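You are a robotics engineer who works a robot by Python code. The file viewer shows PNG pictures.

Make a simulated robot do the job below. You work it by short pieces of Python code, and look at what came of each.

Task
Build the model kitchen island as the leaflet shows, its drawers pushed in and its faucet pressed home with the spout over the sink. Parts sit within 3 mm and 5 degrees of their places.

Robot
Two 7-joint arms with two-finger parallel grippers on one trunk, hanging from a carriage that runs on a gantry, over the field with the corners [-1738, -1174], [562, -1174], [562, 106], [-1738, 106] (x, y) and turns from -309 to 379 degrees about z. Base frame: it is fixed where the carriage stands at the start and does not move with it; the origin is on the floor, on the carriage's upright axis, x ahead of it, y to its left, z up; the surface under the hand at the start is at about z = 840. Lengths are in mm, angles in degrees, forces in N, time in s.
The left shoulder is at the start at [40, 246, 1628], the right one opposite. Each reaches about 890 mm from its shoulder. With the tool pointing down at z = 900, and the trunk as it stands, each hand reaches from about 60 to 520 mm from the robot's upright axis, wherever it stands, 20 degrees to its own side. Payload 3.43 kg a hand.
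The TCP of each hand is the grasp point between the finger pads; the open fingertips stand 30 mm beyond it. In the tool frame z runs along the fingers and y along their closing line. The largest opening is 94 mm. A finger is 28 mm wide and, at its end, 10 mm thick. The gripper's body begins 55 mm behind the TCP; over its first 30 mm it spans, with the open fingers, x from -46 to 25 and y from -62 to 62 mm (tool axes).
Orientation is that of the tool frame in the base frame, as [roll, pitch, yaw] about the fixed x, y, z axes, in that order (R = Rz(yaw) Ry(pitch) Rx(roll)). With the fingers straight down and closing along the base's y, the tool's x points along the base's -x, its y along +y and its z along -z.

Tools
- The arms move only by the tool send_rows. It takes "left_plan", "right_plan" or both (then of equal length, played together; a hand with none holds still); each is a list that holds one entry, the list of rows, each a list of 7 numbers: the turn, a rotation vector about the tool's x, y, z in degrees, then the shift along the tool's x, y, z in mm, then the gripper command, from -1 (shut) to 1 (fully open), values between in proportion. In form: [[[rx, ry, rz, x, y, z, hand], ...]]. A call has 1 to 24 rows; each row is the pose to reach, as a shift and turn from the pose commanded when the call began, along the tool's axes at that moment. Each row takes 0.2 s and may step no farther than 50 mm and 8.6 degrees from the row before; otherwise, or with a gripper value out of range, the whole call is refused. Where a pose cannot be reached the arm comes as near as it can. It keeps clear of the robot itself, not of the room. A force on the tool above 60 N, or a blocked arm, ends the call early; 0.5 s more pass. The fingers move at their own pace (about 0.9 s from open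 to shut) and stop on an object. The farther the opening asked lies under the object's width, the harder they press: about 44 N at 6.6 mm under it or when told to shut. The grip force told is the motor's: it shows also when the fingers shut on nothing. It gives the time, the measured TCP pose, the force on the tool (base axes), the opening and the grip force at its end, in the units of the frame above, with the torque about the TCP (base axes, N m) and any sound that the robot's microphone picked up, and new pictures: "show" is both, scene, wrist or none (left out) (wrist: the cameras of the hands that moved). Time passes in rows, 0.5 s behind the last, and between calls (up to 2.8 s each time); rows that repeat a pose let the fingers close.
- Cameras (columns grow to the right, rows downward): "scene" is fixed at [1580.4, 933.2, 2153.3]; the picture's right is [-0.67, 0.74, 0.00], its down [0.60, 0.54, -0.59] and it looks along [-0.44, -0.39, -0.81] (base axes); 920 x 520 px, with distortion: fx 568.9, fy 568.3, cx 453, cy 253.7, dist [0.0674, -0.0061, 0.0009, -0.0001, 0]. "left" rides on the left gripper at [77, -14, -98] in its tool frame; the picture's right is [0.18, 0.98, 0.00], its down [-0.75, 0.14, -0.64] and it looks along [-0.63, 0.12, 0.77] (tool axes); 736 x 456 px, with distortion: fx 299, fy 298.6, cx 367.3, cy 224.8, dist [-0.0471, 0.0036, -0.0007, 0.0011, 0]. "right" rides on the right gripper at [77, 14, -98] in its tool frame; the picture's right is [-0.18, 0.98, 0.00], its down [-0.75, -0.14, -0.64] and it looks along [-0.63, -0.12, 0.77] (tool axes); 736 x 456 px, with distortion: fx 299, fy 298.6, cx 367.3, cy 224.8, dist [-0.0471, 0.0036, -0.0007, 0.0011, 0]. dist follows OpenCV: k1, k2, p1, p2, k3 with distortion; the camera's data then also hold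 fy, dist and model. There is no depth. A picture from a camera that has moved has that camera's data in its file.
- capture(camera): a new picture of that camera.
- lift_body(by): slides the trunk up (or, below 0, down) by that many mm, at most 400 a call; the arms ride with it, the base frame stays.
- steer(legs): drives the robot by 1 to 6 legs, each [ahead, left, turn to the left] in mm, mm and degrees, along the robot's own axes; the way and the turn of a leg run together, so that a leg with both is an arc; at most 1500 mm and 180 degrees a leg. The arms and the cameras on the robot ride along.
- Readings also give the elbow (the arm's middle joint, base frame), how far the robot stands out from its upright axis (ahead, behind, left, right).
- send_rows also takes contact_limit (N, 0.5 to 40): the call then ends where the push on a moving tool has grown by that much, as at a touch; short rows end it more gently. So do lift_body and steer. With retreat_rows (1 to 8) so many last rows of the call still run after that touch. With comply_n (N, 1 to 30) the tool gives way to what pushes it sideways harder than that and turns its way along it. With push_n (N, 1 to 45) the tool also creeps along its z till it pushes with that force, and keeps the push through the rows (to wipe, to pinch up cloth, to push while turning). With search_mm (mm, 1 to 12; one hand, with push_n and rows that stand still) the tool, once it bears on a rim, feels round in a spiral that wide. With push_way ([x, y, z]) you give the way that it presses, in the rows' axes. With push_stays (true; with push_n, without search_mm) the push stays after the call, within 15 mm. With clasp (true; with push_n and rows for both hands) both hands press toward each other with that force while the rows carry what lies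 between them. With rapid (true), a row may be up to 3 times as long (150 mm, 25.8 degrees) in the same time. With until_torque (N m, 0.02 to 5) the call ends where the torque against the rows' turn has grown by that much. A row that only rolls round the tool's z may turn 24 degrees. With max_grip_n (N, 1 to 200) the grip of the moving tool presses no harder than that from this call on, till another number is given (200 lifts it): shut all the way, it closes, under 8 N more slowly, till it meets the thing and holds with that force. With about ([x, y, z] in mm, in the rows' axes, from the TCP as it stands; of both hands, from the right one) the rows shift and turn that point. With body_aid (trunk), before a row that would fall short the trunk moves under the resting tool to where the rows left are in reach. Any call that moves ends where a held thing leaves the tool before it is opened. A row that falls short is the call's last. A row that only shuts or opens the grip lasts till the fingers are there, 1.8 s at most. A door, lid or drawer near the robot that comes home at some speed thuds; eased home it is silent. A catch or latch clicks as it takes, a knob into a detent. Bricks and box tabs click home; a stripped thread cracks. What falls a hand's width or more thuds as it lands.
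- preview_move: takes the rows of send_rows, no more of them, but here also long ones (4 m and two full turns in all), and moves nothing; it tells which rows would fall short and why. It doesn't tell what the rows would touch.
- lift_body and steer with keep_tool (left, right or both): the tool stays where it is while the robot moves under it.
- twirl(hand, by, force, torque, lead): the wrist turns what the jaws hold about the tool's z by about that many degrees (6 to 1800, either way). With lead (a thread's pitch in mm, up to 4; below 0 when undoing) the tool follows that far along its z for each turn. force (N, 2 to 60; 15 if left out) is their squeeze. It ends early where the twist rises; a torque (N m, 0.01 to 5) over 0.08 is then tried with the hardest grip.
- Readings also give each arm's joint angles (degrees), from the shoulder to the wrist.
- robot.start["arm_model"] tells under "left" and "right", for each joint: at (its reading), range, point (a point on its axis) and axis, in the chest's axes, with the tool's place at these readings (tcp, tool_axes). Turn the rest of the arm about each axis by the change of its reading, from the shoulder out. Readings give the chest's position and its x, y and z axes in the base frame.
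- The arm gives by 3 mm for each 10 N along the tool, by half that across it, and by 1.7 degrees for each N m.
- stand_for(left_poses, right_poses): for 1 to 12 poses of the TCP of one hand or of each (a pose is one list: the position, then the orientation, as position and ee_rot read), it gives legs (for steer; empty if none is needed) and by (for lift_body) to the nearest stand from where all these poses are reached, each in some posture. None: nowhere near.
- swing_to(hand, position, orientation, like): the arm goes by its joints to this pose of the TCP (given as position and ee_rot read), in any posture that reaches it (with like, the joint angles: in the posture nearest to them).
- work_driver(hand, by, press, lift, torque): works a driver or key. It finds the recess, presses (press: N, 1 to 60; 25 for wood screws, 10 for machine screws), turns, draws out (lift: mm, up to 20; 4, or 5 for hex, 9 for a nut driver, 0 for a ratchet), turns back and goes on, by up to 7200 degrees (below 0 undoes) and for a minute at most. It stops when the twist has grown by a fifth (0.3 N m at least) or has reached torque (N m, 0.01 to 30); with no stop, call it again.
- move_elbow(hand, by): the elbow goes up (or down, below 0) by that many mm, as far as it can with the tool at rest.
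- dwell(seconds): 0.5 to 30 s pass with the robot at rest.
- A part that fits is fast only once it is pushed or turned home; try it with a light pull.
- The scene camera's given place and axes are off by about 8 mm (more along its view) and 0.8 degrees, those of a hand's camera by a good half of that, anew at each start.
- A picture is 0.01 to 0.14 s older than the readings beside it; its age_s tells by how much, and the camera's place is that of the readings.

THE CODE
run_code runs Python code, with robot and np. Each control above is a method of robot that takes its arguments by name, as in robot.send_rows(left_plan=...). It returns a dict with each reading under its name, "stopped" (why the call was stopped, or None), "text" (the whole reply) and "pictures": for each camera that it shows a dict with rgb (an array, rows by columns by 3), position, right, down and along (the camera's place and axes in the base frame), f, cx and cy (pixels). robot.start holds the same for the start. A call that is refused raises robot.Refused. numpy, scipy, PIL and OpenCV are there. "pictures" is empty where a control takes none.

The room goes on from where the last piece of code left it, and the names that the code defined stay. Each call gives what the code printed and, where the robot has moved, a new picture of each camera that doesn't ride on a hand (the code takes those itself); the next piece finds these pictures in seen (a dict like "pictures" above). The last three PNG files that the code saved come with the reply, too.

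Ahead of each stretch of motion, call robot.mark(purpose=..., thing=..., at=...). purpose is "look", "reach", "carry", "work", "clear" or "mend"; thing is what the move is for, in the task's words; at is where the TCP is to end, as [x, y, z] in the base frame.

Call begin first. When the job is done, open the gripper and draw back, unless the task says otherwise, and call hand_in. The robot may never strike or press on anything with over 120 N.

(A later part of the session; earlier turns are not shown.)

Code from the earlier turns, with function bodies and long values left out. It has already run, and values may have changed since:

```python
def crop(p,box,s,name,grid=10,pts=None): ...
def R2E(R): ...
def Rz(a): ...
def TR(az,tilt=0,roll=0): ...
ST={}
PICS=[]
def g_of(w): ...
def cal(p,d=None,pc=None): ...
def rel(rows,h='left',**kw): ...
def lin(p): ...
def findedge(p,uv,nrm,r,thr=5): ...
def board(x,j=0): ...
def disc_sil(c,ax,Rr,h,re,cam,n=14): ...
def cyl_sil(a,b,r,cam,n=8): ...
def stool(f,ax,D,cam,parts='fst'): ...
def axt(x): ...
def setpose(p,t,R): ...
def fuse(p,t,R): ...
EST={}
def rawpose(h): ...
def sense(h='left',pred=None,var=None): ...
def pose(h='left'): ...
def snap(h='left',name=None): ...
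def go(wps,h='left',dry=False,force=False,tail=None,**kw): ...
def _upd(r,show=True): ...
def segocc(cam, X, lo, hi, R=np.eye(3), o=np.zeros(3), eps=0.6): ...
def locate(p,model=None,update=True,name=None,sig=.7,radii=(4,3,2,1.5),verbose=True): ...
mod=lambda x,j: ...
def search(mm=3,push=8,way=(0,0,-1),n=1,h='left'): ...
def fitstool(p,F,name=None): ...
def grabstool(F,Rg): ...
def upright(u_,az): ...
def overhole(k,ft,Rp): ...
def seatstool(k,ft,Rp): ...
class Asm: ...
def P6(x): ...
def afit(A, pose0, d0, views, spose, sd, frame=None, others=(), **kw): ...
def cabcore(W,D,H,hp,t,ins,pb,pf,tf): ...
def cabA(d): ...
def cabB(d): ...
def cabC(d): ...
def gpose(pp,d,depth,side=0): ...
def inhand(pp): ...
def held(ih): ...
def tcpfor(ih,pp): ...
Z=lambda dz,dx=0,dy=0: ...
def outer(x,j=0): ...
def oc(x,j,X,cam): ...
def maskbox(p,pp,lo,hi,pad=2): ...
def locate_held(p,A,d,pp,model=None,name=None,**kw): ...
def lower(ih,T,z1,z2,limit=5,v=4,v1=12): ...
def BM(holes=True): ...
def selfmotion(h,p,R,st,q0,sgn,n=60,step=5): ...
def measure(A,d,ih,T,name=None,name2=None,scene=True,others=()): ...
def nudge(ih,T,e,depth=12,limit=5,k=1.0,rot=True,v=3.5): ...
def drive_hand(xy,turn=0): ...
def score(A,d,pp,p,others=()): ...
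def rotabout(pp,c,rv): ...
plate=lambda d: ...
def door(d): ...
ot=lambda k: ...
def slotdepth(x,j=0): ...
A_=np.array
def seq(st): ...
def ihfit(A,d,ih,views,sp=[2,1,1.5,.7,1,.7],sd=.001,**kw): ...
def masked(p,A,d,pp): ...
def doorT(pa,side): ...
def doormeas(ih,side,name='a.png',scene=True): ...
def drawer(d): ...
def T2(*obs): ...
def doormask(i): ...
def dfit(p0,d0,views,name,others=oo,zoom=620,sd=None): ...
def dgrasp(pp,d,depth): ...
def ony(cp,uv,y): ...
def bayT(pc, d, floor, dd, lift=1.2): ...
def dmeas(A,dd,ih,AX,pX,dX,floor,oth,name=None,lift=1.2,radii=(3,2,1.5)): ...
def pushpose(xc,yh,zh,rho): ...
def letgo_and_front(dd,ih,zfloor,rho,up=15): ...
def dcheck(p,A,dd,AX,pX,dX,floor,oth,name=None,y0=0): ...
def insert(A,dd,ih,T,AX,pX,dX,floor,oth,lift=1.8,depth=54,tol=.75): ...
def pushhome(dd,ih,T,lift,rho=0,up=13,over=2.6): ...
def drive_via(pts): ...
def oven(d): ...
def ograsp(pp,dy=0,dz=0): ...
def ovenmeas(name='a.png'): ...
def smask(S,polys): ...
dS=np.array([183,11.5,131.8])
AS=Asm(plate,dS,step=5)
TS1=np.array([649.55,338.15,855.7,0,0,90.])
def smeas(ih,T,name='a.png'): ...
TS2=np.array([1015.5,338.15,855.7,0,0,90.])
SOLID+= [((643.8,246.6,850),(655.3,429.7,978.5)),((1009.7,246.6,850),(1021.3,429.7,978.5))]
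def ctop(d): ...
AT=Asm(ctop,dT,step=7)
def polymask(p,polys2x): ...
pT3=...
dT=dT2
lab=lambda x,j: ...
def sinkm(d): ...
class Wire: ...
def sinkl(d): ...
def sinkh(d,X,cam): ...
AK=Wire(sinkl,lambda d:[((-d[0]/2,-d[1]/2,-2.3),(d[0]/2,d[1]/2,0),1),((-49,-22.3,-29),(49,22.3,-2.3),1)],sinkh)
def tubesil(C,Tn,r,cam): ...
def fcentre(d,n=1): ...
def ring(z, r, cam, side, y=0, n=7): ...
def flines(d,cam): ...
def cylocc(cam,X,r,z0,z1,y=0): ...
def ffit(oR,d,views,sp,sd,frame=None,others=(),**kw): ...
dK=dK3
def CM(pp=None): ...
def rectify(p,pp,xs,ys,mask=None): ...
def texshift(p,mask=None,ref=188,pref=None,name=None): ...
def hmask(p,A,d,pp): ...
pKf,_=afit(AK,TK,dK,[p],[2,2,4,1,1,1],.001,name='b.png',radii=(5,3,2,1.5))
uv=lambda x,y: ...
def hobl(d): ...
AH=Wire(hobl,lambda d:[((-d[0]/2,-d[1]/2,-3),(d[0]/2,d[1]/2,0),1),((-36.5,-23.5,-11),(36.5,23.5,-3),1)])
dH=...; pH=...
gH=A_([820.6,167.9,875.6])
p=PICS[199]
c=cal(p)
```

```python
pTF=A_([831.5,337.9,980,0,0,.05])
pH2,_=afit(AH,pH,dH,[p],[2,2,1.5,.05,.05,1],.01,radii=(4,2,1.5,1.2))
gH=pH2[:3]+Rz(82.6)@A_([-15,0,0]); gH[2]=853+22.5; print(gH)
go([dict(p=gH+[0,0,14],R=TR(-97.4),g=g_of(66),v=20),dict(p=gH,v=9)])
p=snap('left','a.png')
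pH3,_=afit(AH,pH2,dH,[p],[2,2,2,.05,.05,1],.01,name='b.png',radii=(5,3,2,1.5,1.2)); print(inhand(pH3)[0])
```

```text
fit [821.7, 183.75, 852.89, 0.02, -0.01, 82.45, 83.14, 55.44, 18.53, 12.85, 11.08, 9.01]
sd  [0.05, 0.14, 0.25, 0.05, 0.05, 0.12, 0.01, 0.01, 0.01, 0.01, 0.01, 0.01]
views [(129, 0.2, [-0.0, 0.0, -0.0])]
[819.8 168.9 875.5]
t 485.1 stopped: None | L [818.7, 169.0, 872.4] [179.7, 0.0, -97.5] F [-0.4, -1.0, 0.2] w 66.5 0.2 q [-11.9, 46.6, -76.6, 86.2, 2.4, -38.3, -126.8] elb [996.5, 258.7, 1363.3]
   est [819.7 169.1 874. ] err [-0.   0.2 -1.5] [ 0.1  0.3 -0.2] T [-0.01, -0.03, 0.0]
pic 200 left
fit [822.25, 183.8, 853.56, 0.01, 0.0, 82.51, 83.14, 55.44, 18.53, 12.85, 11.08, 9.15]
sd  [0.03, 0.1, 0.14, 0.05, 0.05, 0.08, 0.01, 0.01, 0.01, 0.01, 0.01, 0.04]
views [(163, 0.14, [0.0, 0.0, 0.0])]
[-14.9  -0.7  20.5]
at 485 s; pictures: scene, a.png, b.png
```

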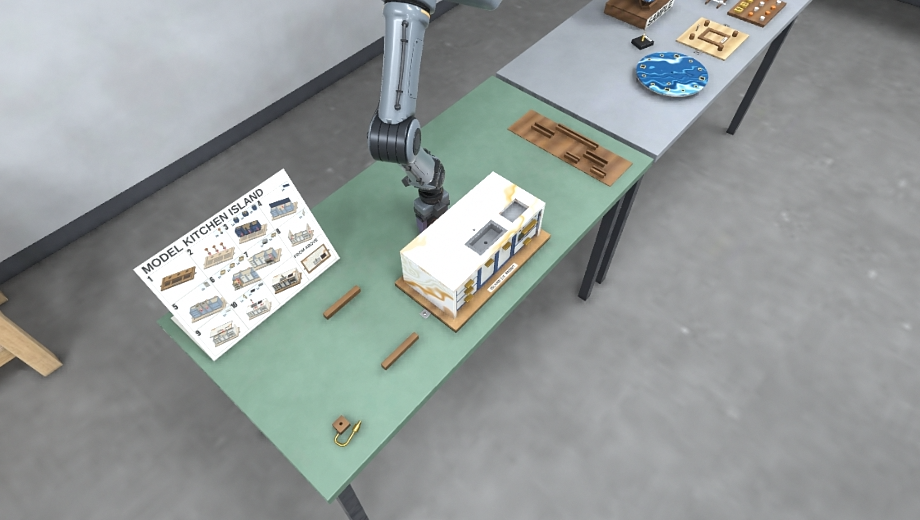

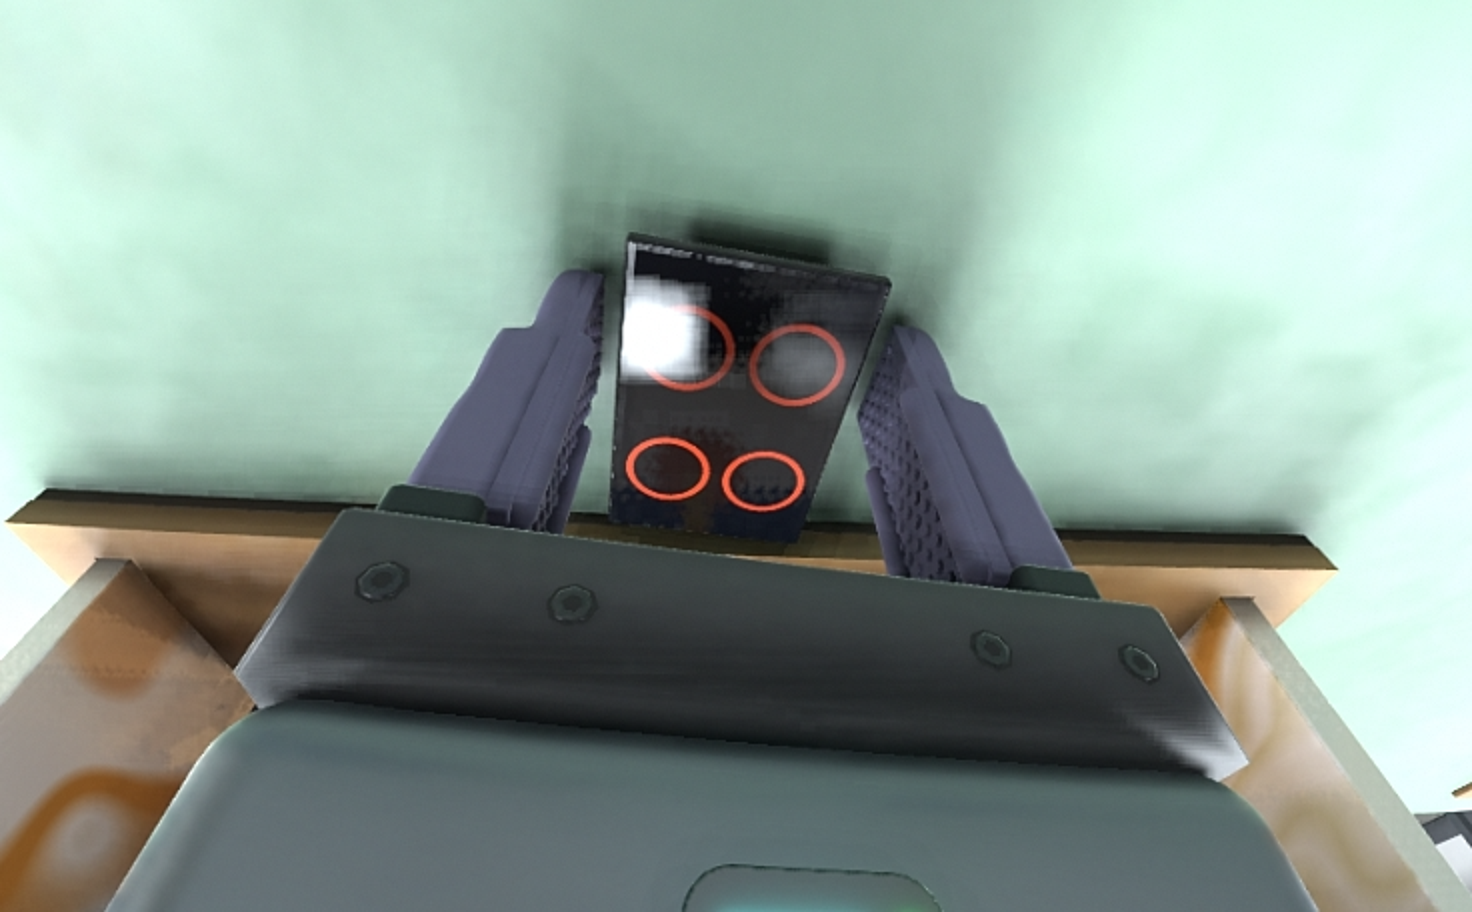

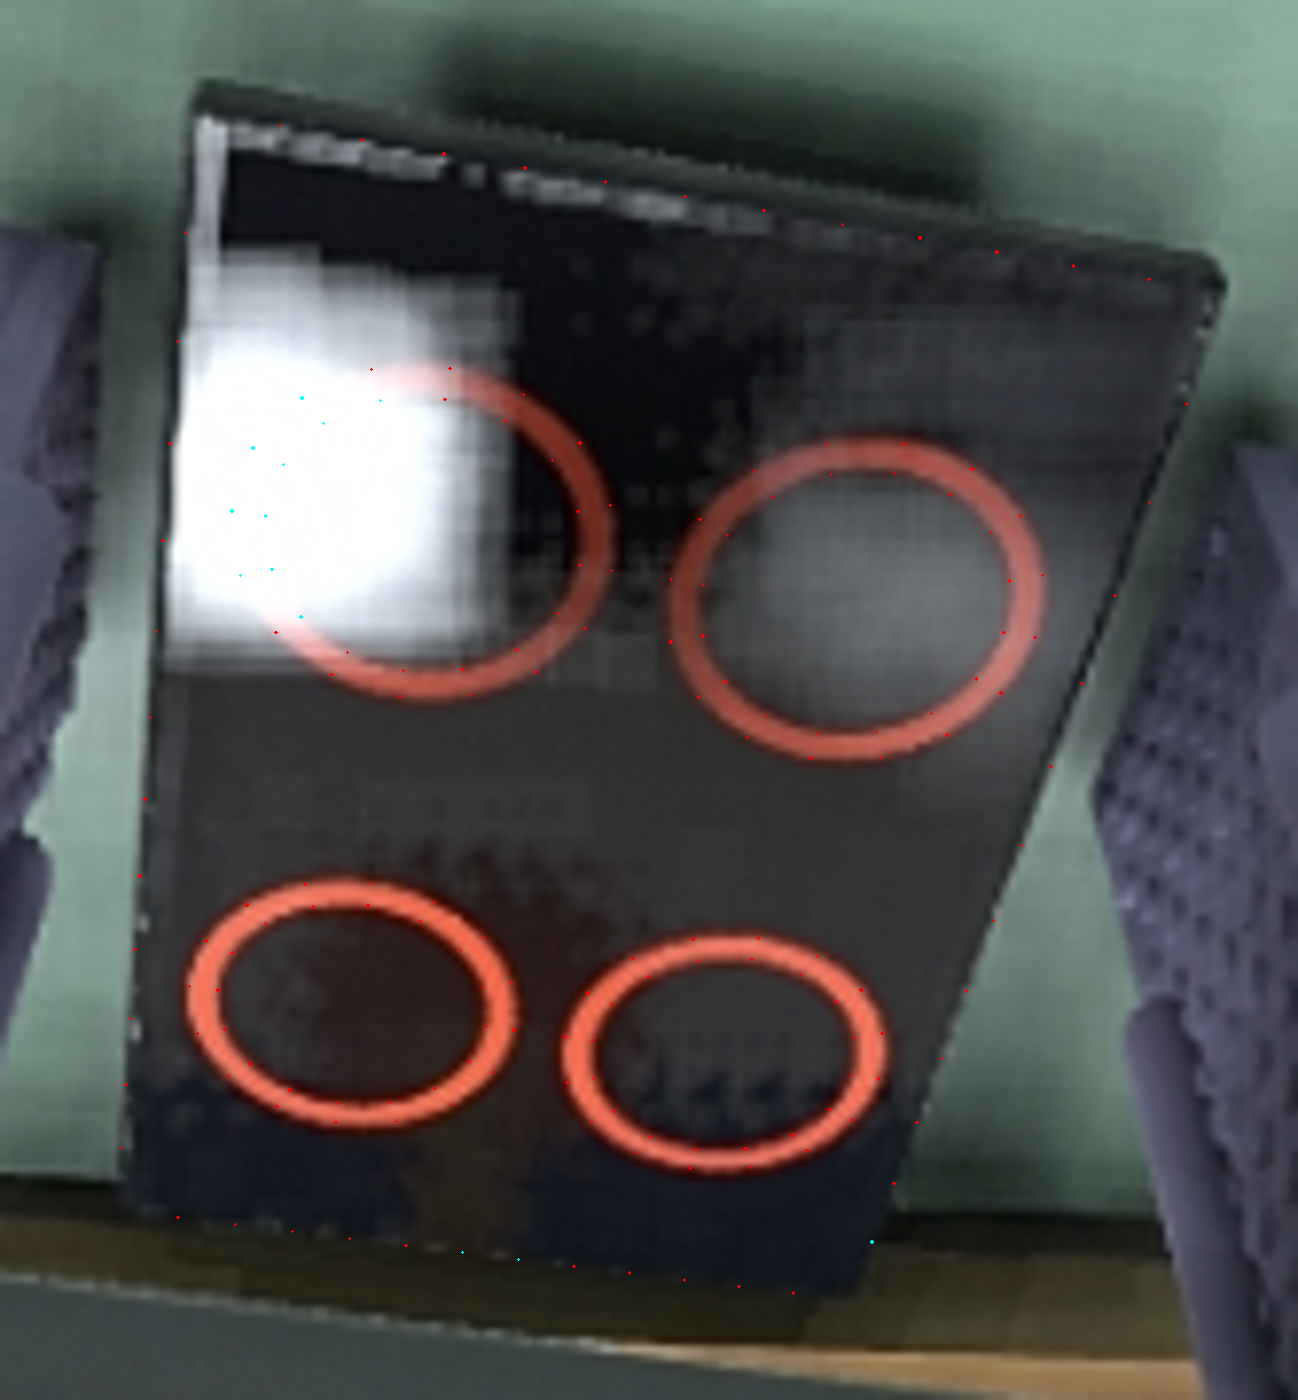

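```python
rel([[0,0,0,0,-.5,-3,g_of(64)],[0,0,0,0,-.5,-3,-1]],max_grip_n=25)
assert 52<ST['left_gripper_width']<58
p=snap('left','a.png')
ihH,_=ihfit(AH,dH,(A_([-14.9,0,23.5]),inhand(pH3)[1]),[p],sp=[1.5,1,2,.5,.5,1],radii=(5,3,2,1.5,1.2)); print(ihH[0],held(ihH))
o,Rc=P6(pTF); TH=np.r_[o+Rc@A_([(dT[3]+dT[4])/2,(dT[5]+dT[6])/2,dT[2]+3]),0,0,180.05]; print(TH)
pa,Ra=tcpfor(ihH,TH+Z(38)); pb,Rb=tcpfor(ihH,TH+Z(16)); print(pb,R2E(Rb))
t,R=pose()
wps=[dict(p=t+[0,-8,30],v=18),dict(p=[t[0],t[1]-8,1052],v=38),dict(p=pa,R=Ra,w=8),dict(p=pb,R=Rb,v=12)]
path=go(wps,dry=True)
for p_,R_,g_ in path:
    o=p_+R_@ihH[0]; Rc=R_@ihH[1]
    C=np.array([o+Rc@A_([a*42,b*28,-13]) for a in(-1,1) for b in(-1,1)]); print(C[:,2].min().round(),C[:,1].max().round(),end=' | ')
```

```text
t 486.7 stopped: None | L [819.8, 169.0, 875.6] [179.7, 0.0, -97.5] F [-0.4, -0.4, 0.5] w 55.6 21.2 q [-12.0, 47.2, -76.6, 87.0, 2.6, -38.6, -126.7] elb [1002.7, 258.4, 1367.5]
   T [0.02, 0.0, -0.03]
pic 201 left
fit [821.41, 183.06, 852.16, -0.0, 0.04, 82.64, 83.14, 55.44, 18.53, 12.85, 11.08, 9.01]
sd  [0.05, 0.19, 0.28, 0.23, 0.22, 0.12, 0.0, 0.0, 0.0, 0.0, 0.0, 0.0]
views [(146, 0.24, [-0.0, -0.0, 0.0])]
[-14.    0.   23.5] [821.4 183.1 852.2  -0.    0.   82.6]
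[718.5 380.8 994.7   0.    0.  180.1]
[ 732.5  380.8 1034.1] [179.8   0.1  -0.1]
rows 22 PREVIEW: every row is in reach
844.0 227.0 | 859.0 223.0 | 884.0 221.0 | 919.0 220.0 | 957.0 220.0 | 992.0 220.0 | 1013.0 226.0 | 1016.0 243.0 | 1016.0 263.0 | 1017.0 282.0 | 1017.0 299.0 | 1017.0 317.0 | 1018.0 332.0 | 1018.0 347.0 | 1018.0 361.0 | 1019.0 373.0 | 1019.0 385.0 | 1019.0 396.0 | 1018.0 405.0 | 1011.0 409.0 | 1001.0 409.0 | 998.0 409.0 |
at 487 s; pictures: scene, a.png
```

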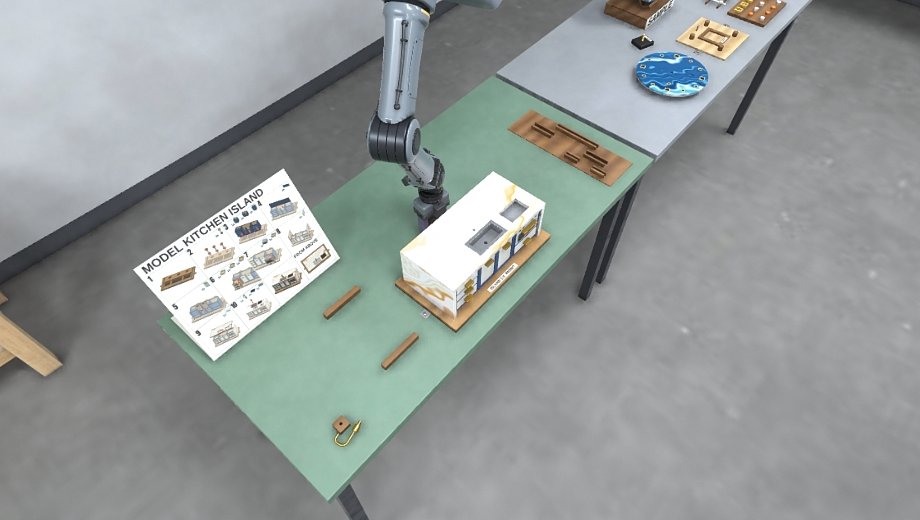

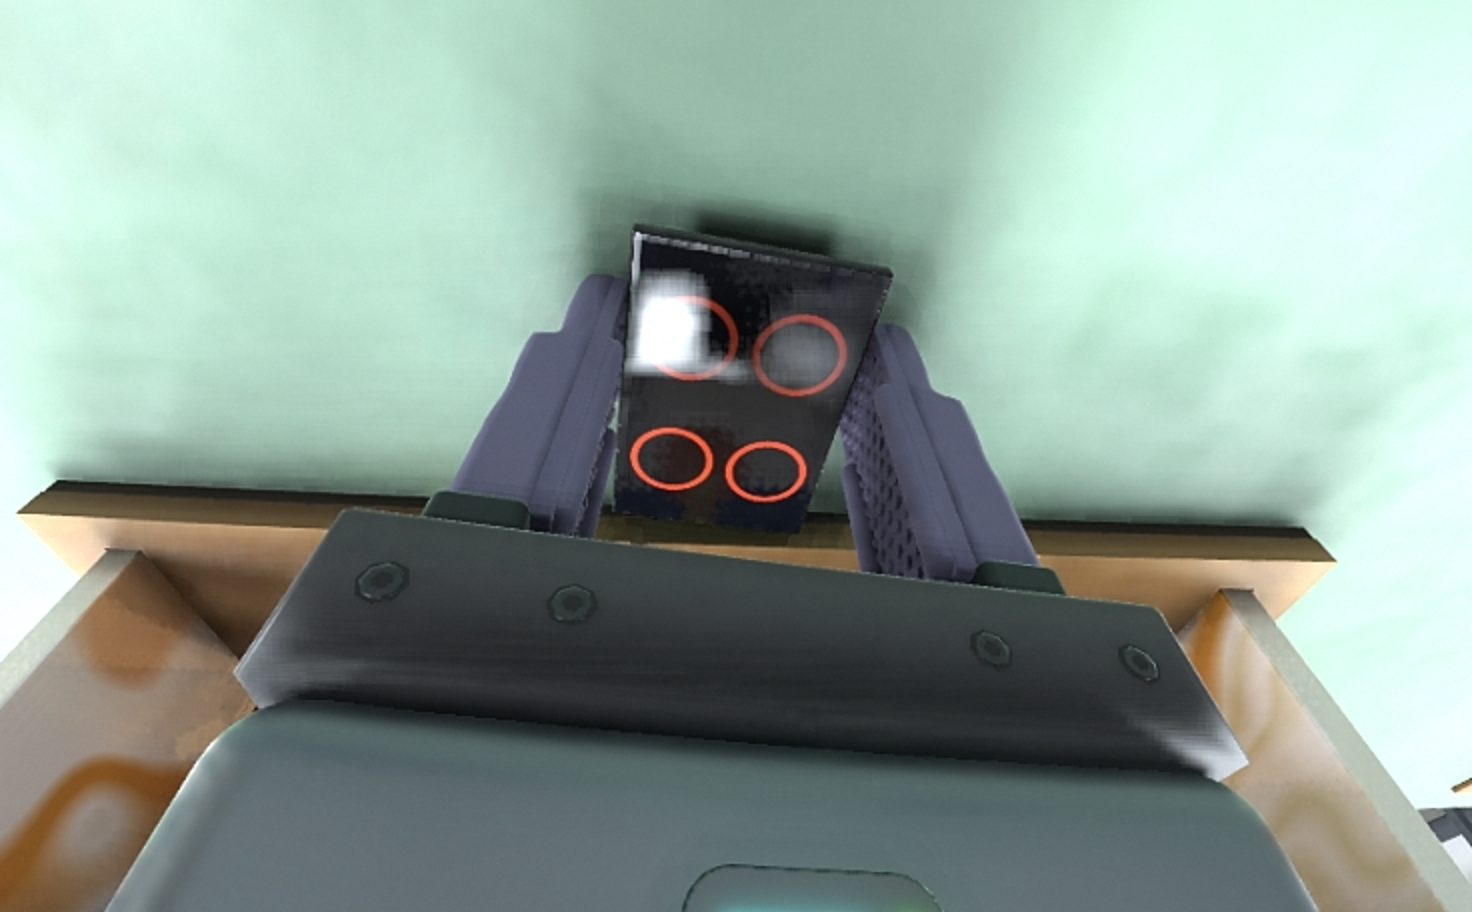

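```python
robot.mark(purpose='carry',thing='cooktop',at=[732.5,380.8,1021])
go(wps)
p=snap('left','a.png')
def hmeas(p,name=None,name2=None):
    global ihH
    ihH,_=ihfit(AH,dH,ihH,[p],sp=[1,1,1,.5,.5,.5],radii=(3,2,1.5,1.2),name=name)
    m=hmask(p,AH,dH,held(ihH))|hmask(p,AK,dK,pKf)
    q=dict(p); q['mask']=m; locate(q,CM(),sig=1.5,name=name2); setpose(p,*q['tcp'])
    e=held(ihH)-TH; e[5]=(e[5]+180)%360-180; print(e.round(2).tolist()); sx=texshift(p,m); return e,sx
e,sx=hmeas(p,'b.png','c.png')
```

```text
t 491.4 stopped: None | L [735.2, 380.6, 1033.8] [179.7, 0.0, -0.1] F [0.0, 0.2, -0.9] w 54.9 25.9 q [-47.0, 52.2, -81.1, 104.3, 51.0, -34.1, -60.5] elb [983.3, 375.5, 1456.5]
   est [ 735.6  381.3 1033.9] err [ 3.   0.4 -0.3] [-0.1 -0.1  0. ] T [0.01, 0.0, -0.06]
pic 202 left
fit [721.87, 381.26, 1010.73, 0.01, 0.33, -179.9, 83.14, 55.44, 18.53, 12.85, 11.08, 9.01]
sd  [0.15, 0.05, 0.23, 0.21, 0.18, 0.1, 0.0, 0.0, 0.0, 0.0, 0.0, 0.0]
views [(156, 0.23, [0.0, 0.0, 0.0])]
fit [0.0, 0.1, -0.58, 0.0, 0.0, 0.0]
sd  [1.5, 0.12, 0.15, 0.06, 0.05, 0.05]
views [(20, 0.05, [0.0, 0.0, -0.0])]
[3.37, 0.41, 16.65, 0.01, 0.33, 0.05]
marble seen shifted by [-0.99, -0.18] ncc 0.79
at 491 s; pictures: scene, a.png, b.png, c.png
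```

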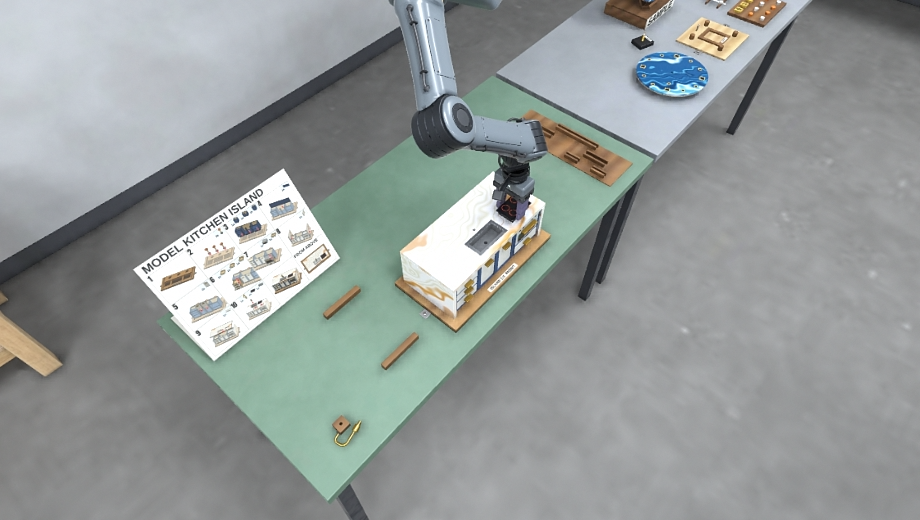

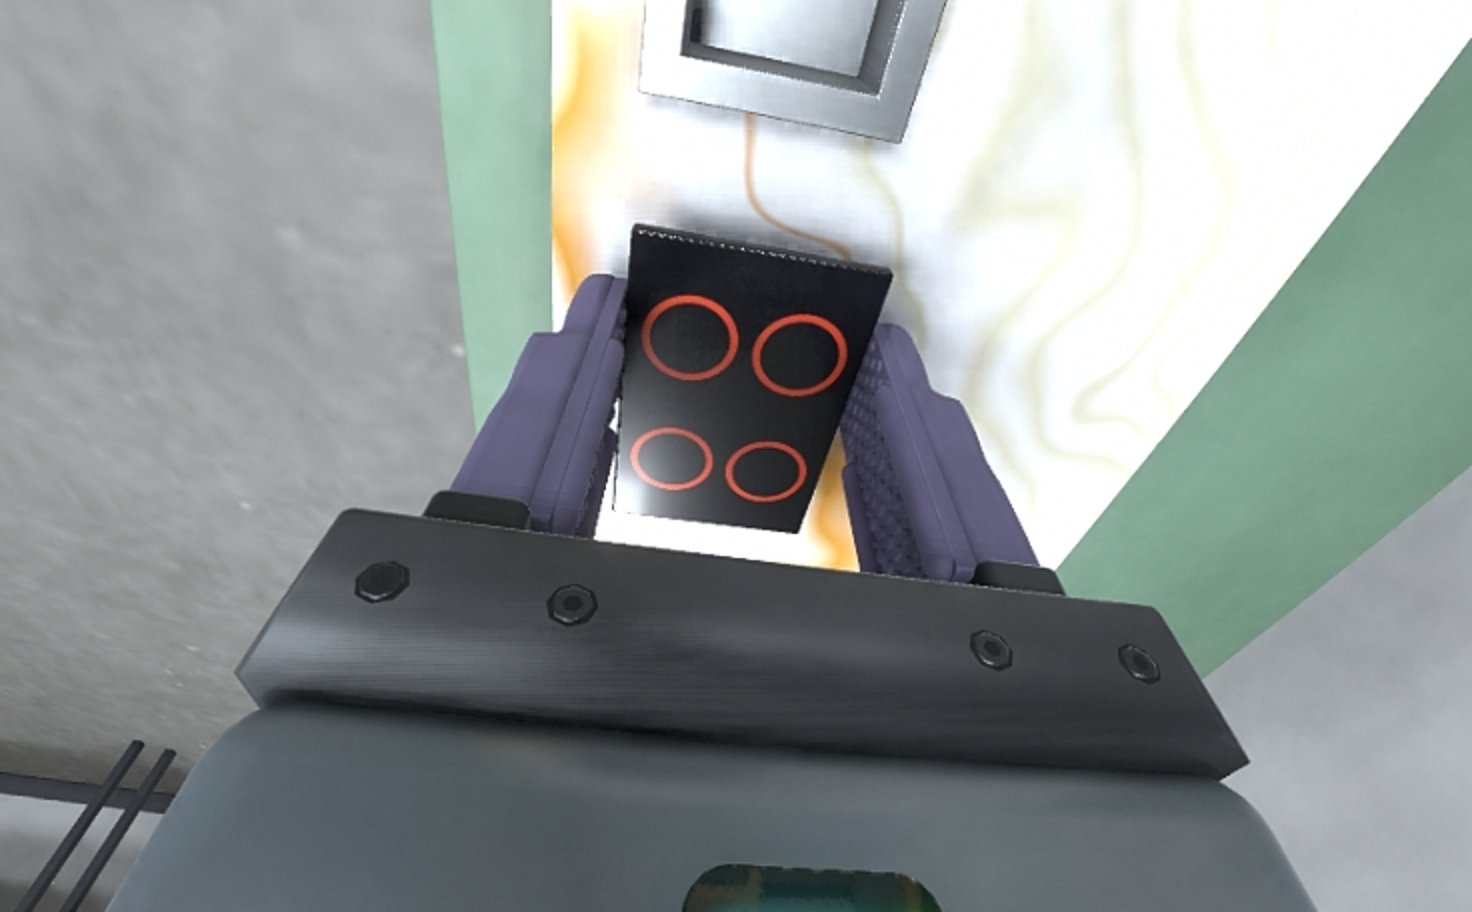

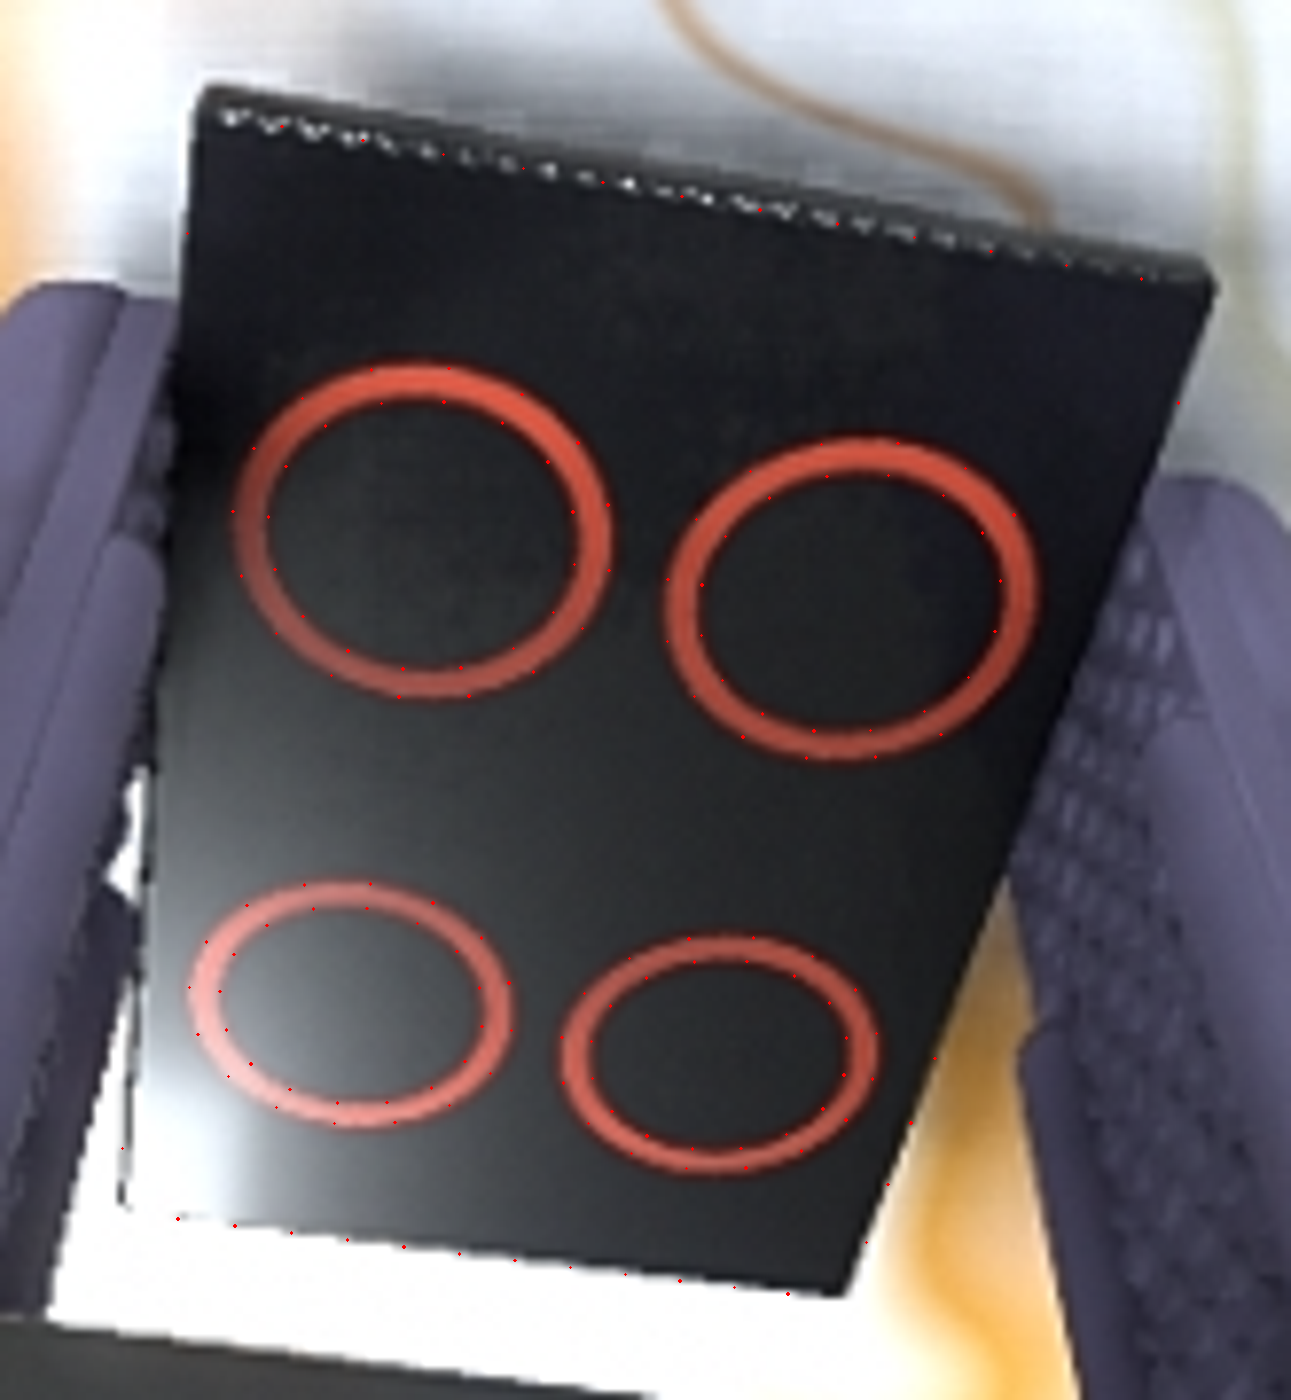

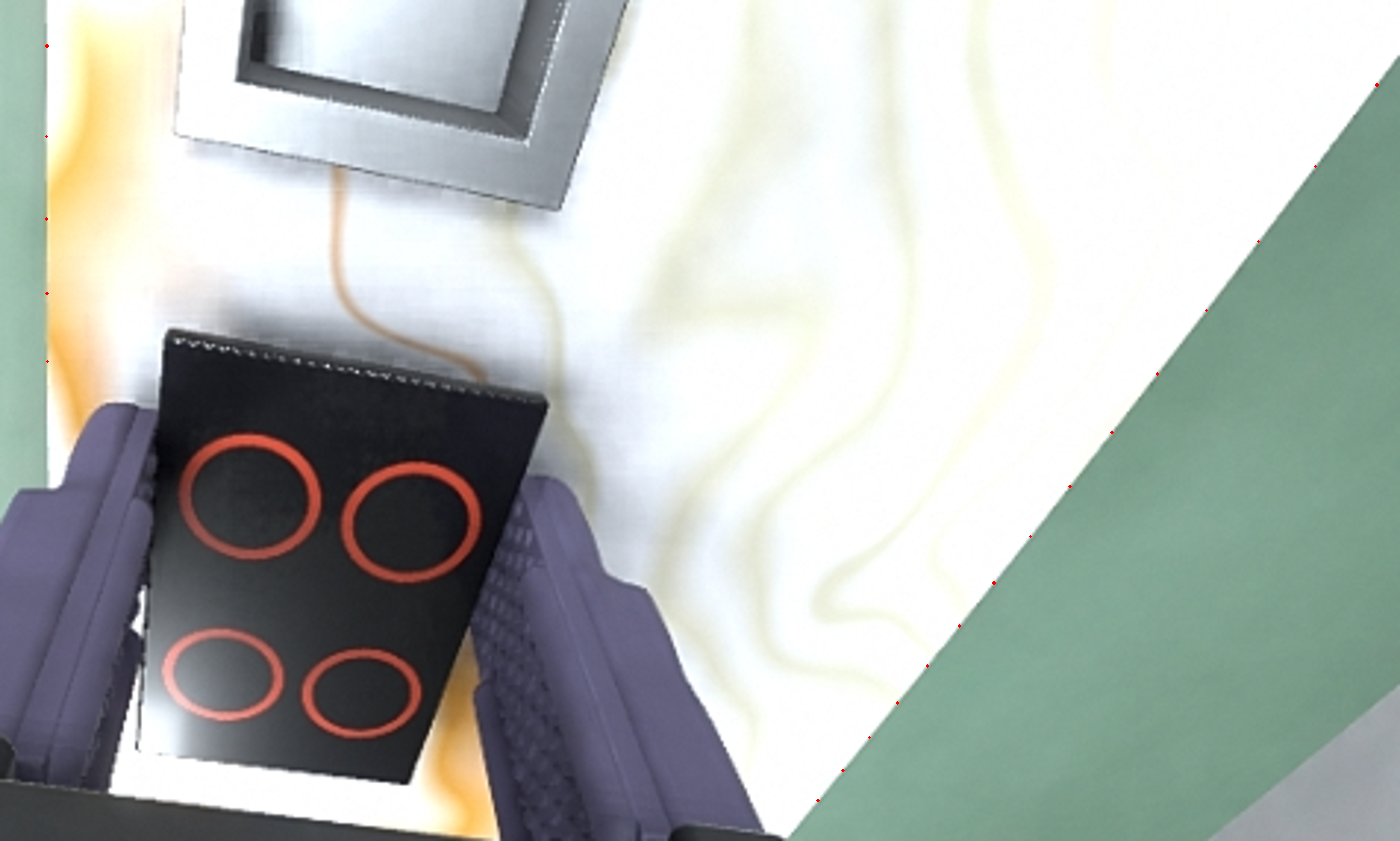

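```python
pk,_=afit(AK,pKf-A_([.3,0,0,0,0,0]),dK,[p],[2,2,.3,.05,.05,.1],.001,radii=(4,3,2,1.5)); print(pk-pKf)
sd=[.01,.3,.3,3,1,1,1,.01,.01,.01,.01]
for i,pp in [(191,pTF),(174,pT3),(18,pT3),(20,pT3),(26,pT3),(32,pT3),(39,pT3),(29,pT3)]:
    pp=pp.copy()
    if i!=191: pp[2]=858.3
    x,d=afit(AT,pp,dT,[PICS[i]],[2,2,.3,.05,.05,.2],sd,radii=(2,1.5,1.2),verbose=False)
    print(i,x[:3].round(1),d[3:7].round(2).tolist())
```

```text
fit [840.52, 384.16, 995.55, -0.15, -0.25, 0.14, 109.5, 55.31, 94.01, 40.22, 24.48, 4.86]
sd  [0.06, 0.13, 0.31, 0.05, 0.05, 0.1, 0.0, 0.0, 0.0, 0.0, 0.0, 0.0]
views [(35, 0.22, [-0.0, -0.0, -0.0])]
[-1.2 -0.1 -0.2 -0.  -0.  -0. ]
191 [831.9 338.1 980. ] [-149.98, -75.91, 18.27, 67.0]
174 [1183.4  273.1  858.3] [-144.05, -77.12, 19.18, 66.26]
18 [1185.   276.4  857.9] [-150.54, -75.88, 18.64, 67.08]
20 [1184.8  276.7  858.1] [-150.32, -75.84, 18.97, 67.24]
26 [1184.6  276.8  858.1] [-150.63, -76.15, 18.72, 67.05]
32 [1184.8  276.5  858.3] [-150.3, -76.01, 18.93, 66.85]
39 [1184.9  276.4  858. ] [-151.39, -75.96, 18.61, 67.3]
29 [1184.7  276.5  858.3] [-150.55, -76.2, 18.77, 66.9]
at 491 s; pictures: none, as the robot has not moved
```

```python
TH[0]-=.3; TH[1]-=.05; TH[5]=-179.95
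t,R=pose(); EST['left'][0]=t+A_([.95,0,0]); e=held(ihH)-TH; print(e)
r,e=nudge(ihH,TH,[e[0],e[1]+.1],depth=-3.3,limit=3,v=3)
p=snap('left','a.png'); e,sx=hmeas(p)
```

```text
[ 4.6  0.5 16.6  0.   0.3  0. ]
t 493.3 stopped: stopped in row 7 (left hand): the force on the tool changed by as much as was asked; the commanded pose now lies on the row's line, as far along as the tool got | L [730.0, 380.1, 1027.5] [179.7, 0.6, -0.1] F [0.7, 0.9, -0.5] w 54.9 25.7 q [-46.4, 51.3, -80.9, 103.0, 49.3, -33.9, -59.5] elb [981.3, 375.6, 1450.6]
   est [ 730.6  380.1 1027. ] err [-1.4 -0.5  6. ] [0.  0.3 0. ] T [0.02, -0.04, -0.01]
   held-target [-1.52, -0.6, 9.4, -0.02, -0.31, 0.04]
pic 203 left
fit [716.7, 380.11, 1004.09, -0.03, -0.32, -179.91, 83.14, 55.44, 18.53, 12.85, 11.08, 9.01]
sd  [0.15, 0.05, 0.22, 0.21, 0.18, 0.1, 0.0, 0.0, 0.0, 0.0, 0.0, 0.0]
views [(156, 0.22, [0.0, 0.0, 0.0])]
fit [0.11, -0.18, -0.04, -0.0, -0.0, -0.0]
sd  [0.18, 0.12, 0.15, 0.06, 0.05, 0.06]
views [(20, 0.04, [0.0, -0.0, -0.0])]
[-1.62, -0.41, 9.47, -0.03, -0.32, 0.04]
marble seen shifted by [-0.48, -0.02] ncc 0.93
at 493 s; pictures: scene, a.png
```

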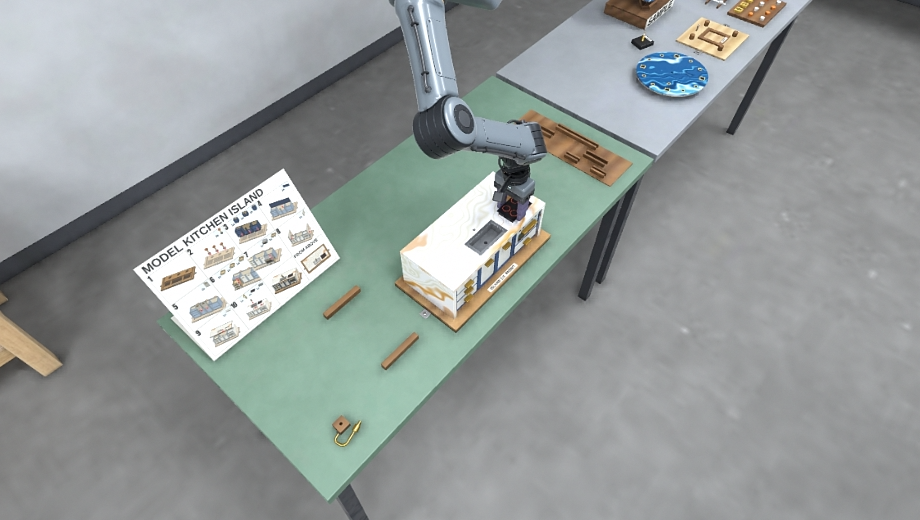

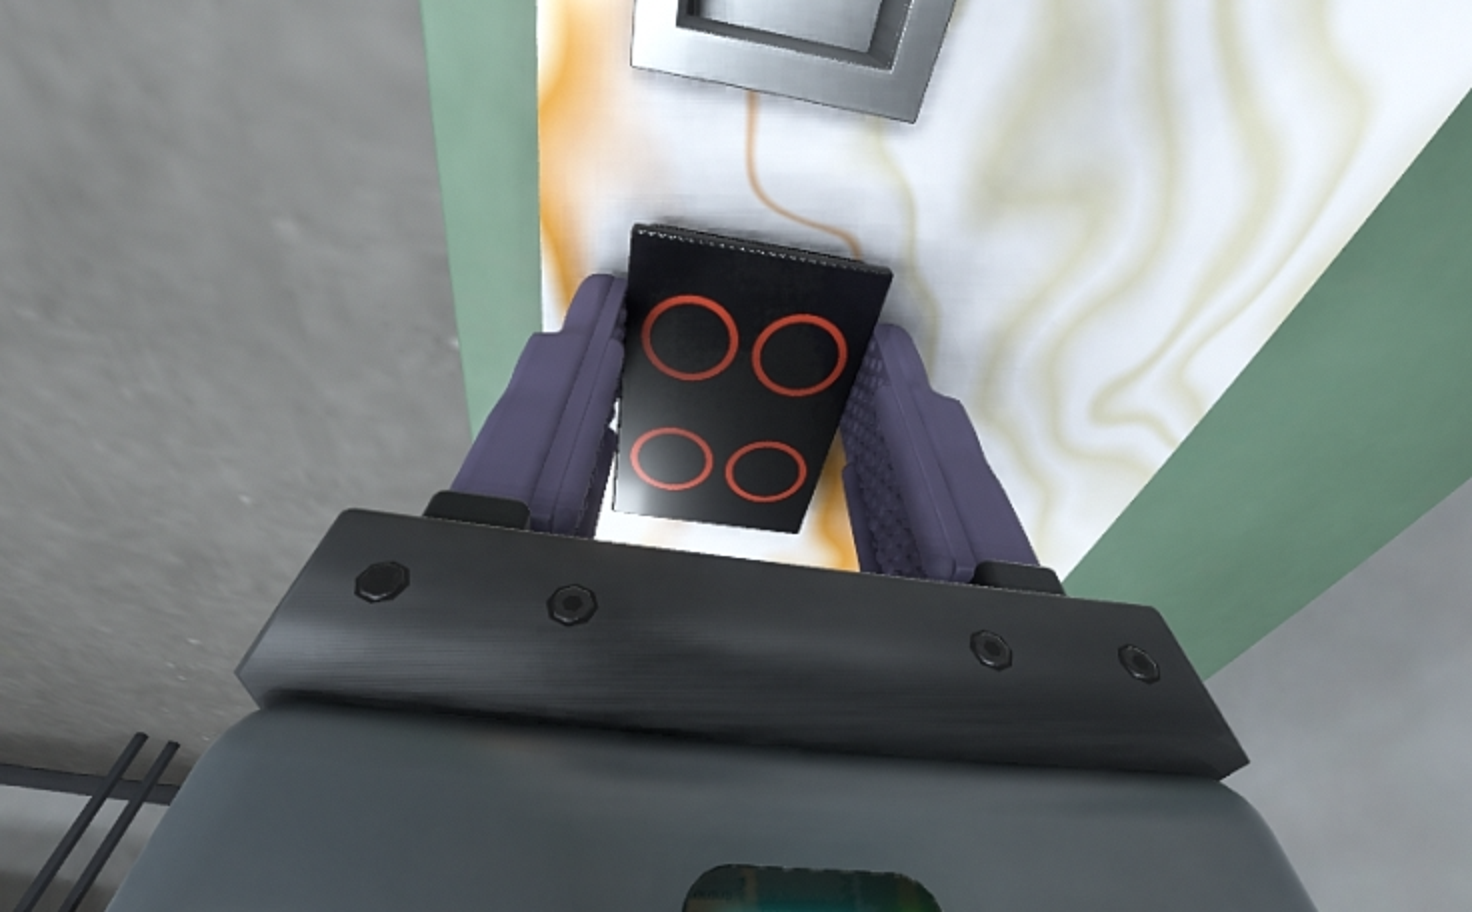

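```python
r,e=nudge(ihH,TH,[-1.3,-.4],depth=-3.0,limit=3,v=2.5)
p=snap('left','a.png'); e,sx=hmeas(p)
```

```text
t 495.2 stopped: stopped in row 6 (left hand): the force on the tool changed by as much as was asked; the commanded pose now lies on the row's line, as far along as the tool got | L [731.3, 381.4, 1023.3] [179.6, 0.0, 0.0] F [-0.4, -0.3, -0.1] w 54.9 26.0 q [-46.3, 50.7, -80.6, 101.9, 49.4, -34.0, -59.5] elb [979.2, 377.0, 1447.1]
   est [ 731.8  381.2 1022.8] err [0.1 0.5 2.1] [-0.1 -0.3  0.1] T [0.05, 0.0, -0.03]
   held-target [-0.04, 0.46, 5.01, 0.07, 0.33, 0.06]
pic 204 left
fit [718.17, 381.17, 999.68, 0.09, 0.32, -179.89, 83.14, 55.44, 18.53, 12.85, 11.08, 9.01]
sd  [0.15, 0.05, 0.22, 0.21, 0.18, 0.1, 0.0, 0.0, 0.0, 0.0, 0.0, 0.0]
views [(156, 0.23, [0.0, 0.0, 0.0])]
fit [0.0, -0.14, 0.45, -0.0, 0.0, 0.0]
sd  [1.5, 0.12, 0.15, 0.06, 0.06, 0.06]
views [(17, 0.03, [0.0, -0.0, 0.0])]
[-0.04, 0.61, 4.56, 0.09, 0.32, 0.06]
marble seen shifted by [-0.47, 0.09] ncc 0.92
at 495 s; pictures: scene, a.png
```

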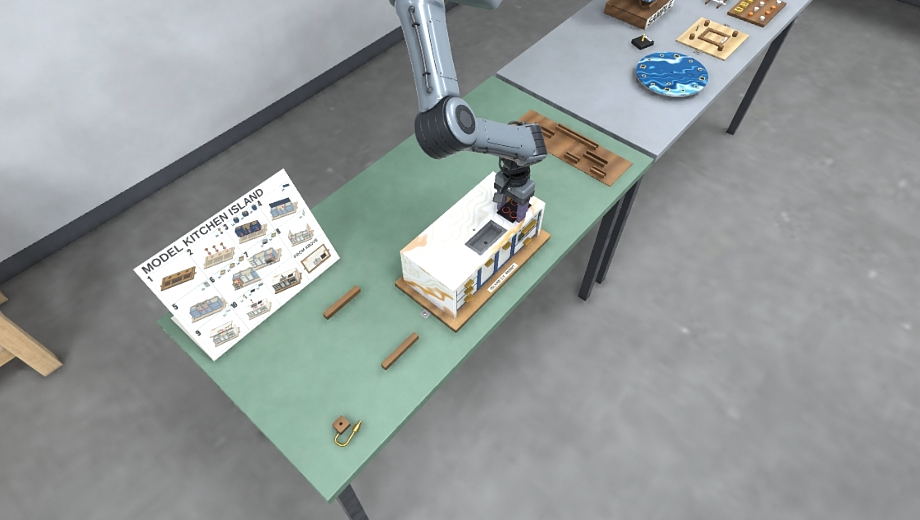

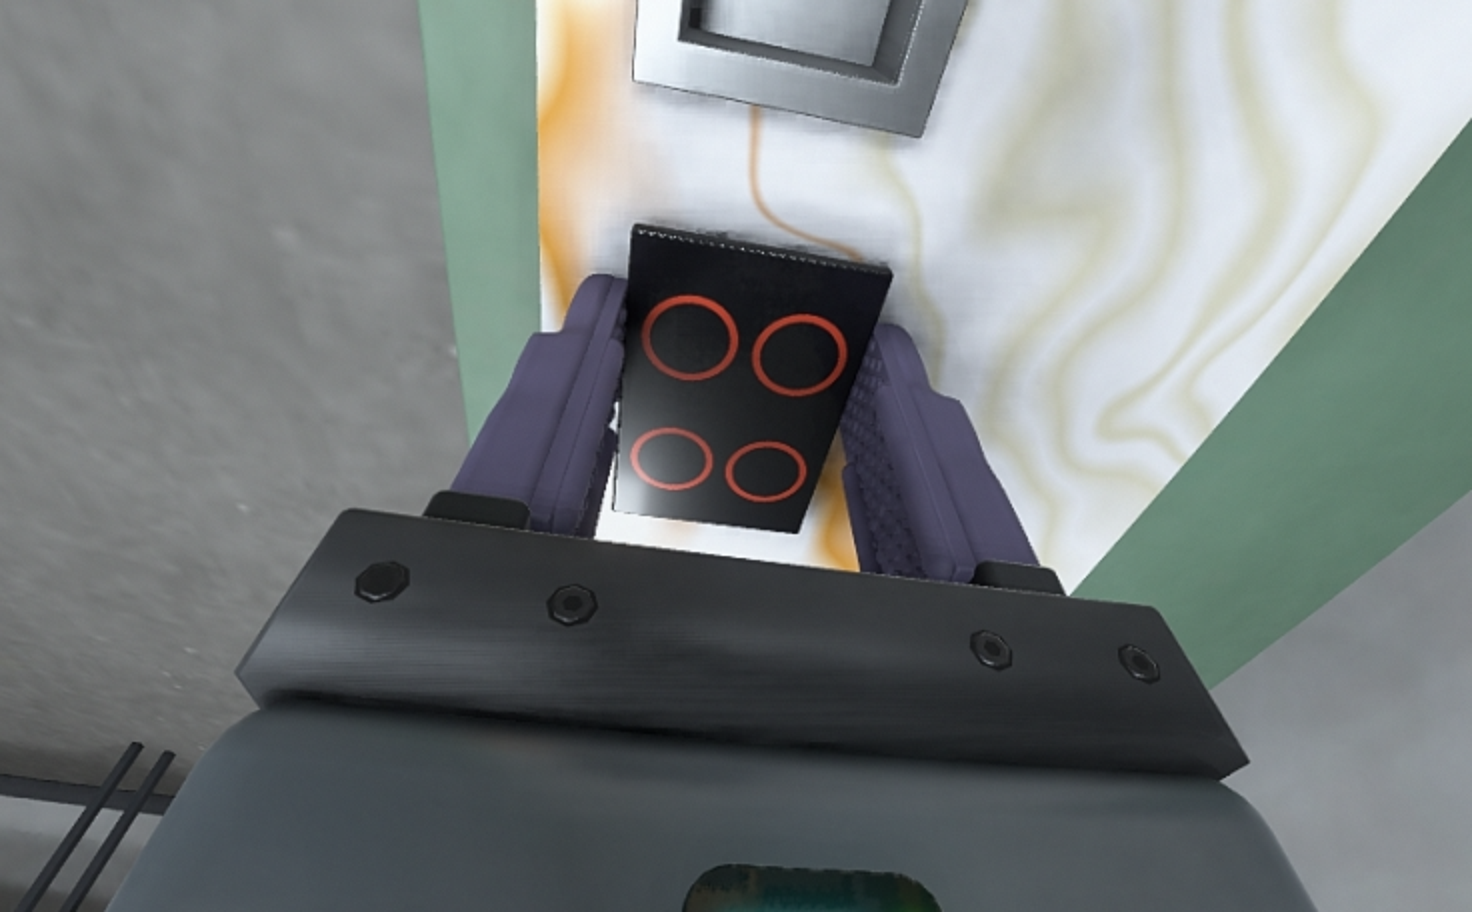

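```python
robot.mark(purpose='clear',thing='cooktop',at=[732,381,1066])
t,R=pose()
go([dict(p=t+[0,0,1],g=g_of(67),n=2),dict(p=t+[0,0,44],v=16)])
p=snap('left','a.png')
m=hmask(p,AH,dH,TH)|hmask(p,AK,dK,pKf); q=dict(p); q['mask']=m; locate(q,CM(),sig=1.5); setpose(p,*q['tcp']); sx=texshift(p,m)
pHf,_=afit(AH,TH,dH,[p],[2,2,4,1,1,1],.001,name='b.png',radii=(5,3,2,1.5)); print((pHf-TH).round(2).tolist())
```

```text
t 497.0 stopped: None | L [730.4, 379.9, 1066.1] [179.7, -0.1, 0.0] F [-0.8, 0.1, -0.3] w 67.0 0.0 q [-49.7, 54.0, -82.2, 109.9, 56.5, -34.5, -65.7] elb [990.4, 378.8, 1466.8]
   est [ 731.5  381.  1066.4] err [-0.3 -0.4  0.1] [ 0.1 -0.1  0. ] T [0.02, -0.01, -0.01]
pic 205 left
fit [0.34, 0.95, 0.28, 0.01, -0.01, 0.0]
sd  [0.29, 0.16, 0.19, 0.06, 0.06, 0.05]
views [(39, 0.07, [0.0, 0.0, 0.0])]
marble seen shifted by [-0.99, -0.12] ncc 0.85
fit [716.99, 380.96, 994.87, 0.02, 0.49, -180.01, 83.14, 55.44, 18.53, 12.85, 11.08, 9.01]
sd  [0.14, 0.04, 0.29, 0.32, 0.23, 0.1, 0.0, 0.0, 0.0, 0.0, 0.0, 0.0]
views [(176, 0.17, [-0.0, 0.0, 0.0])]
[-1.22, 0.26, 0.21, 0.02, 0.49, -0.06]
at 497 s; pictures: scene, a.png, b.png
```

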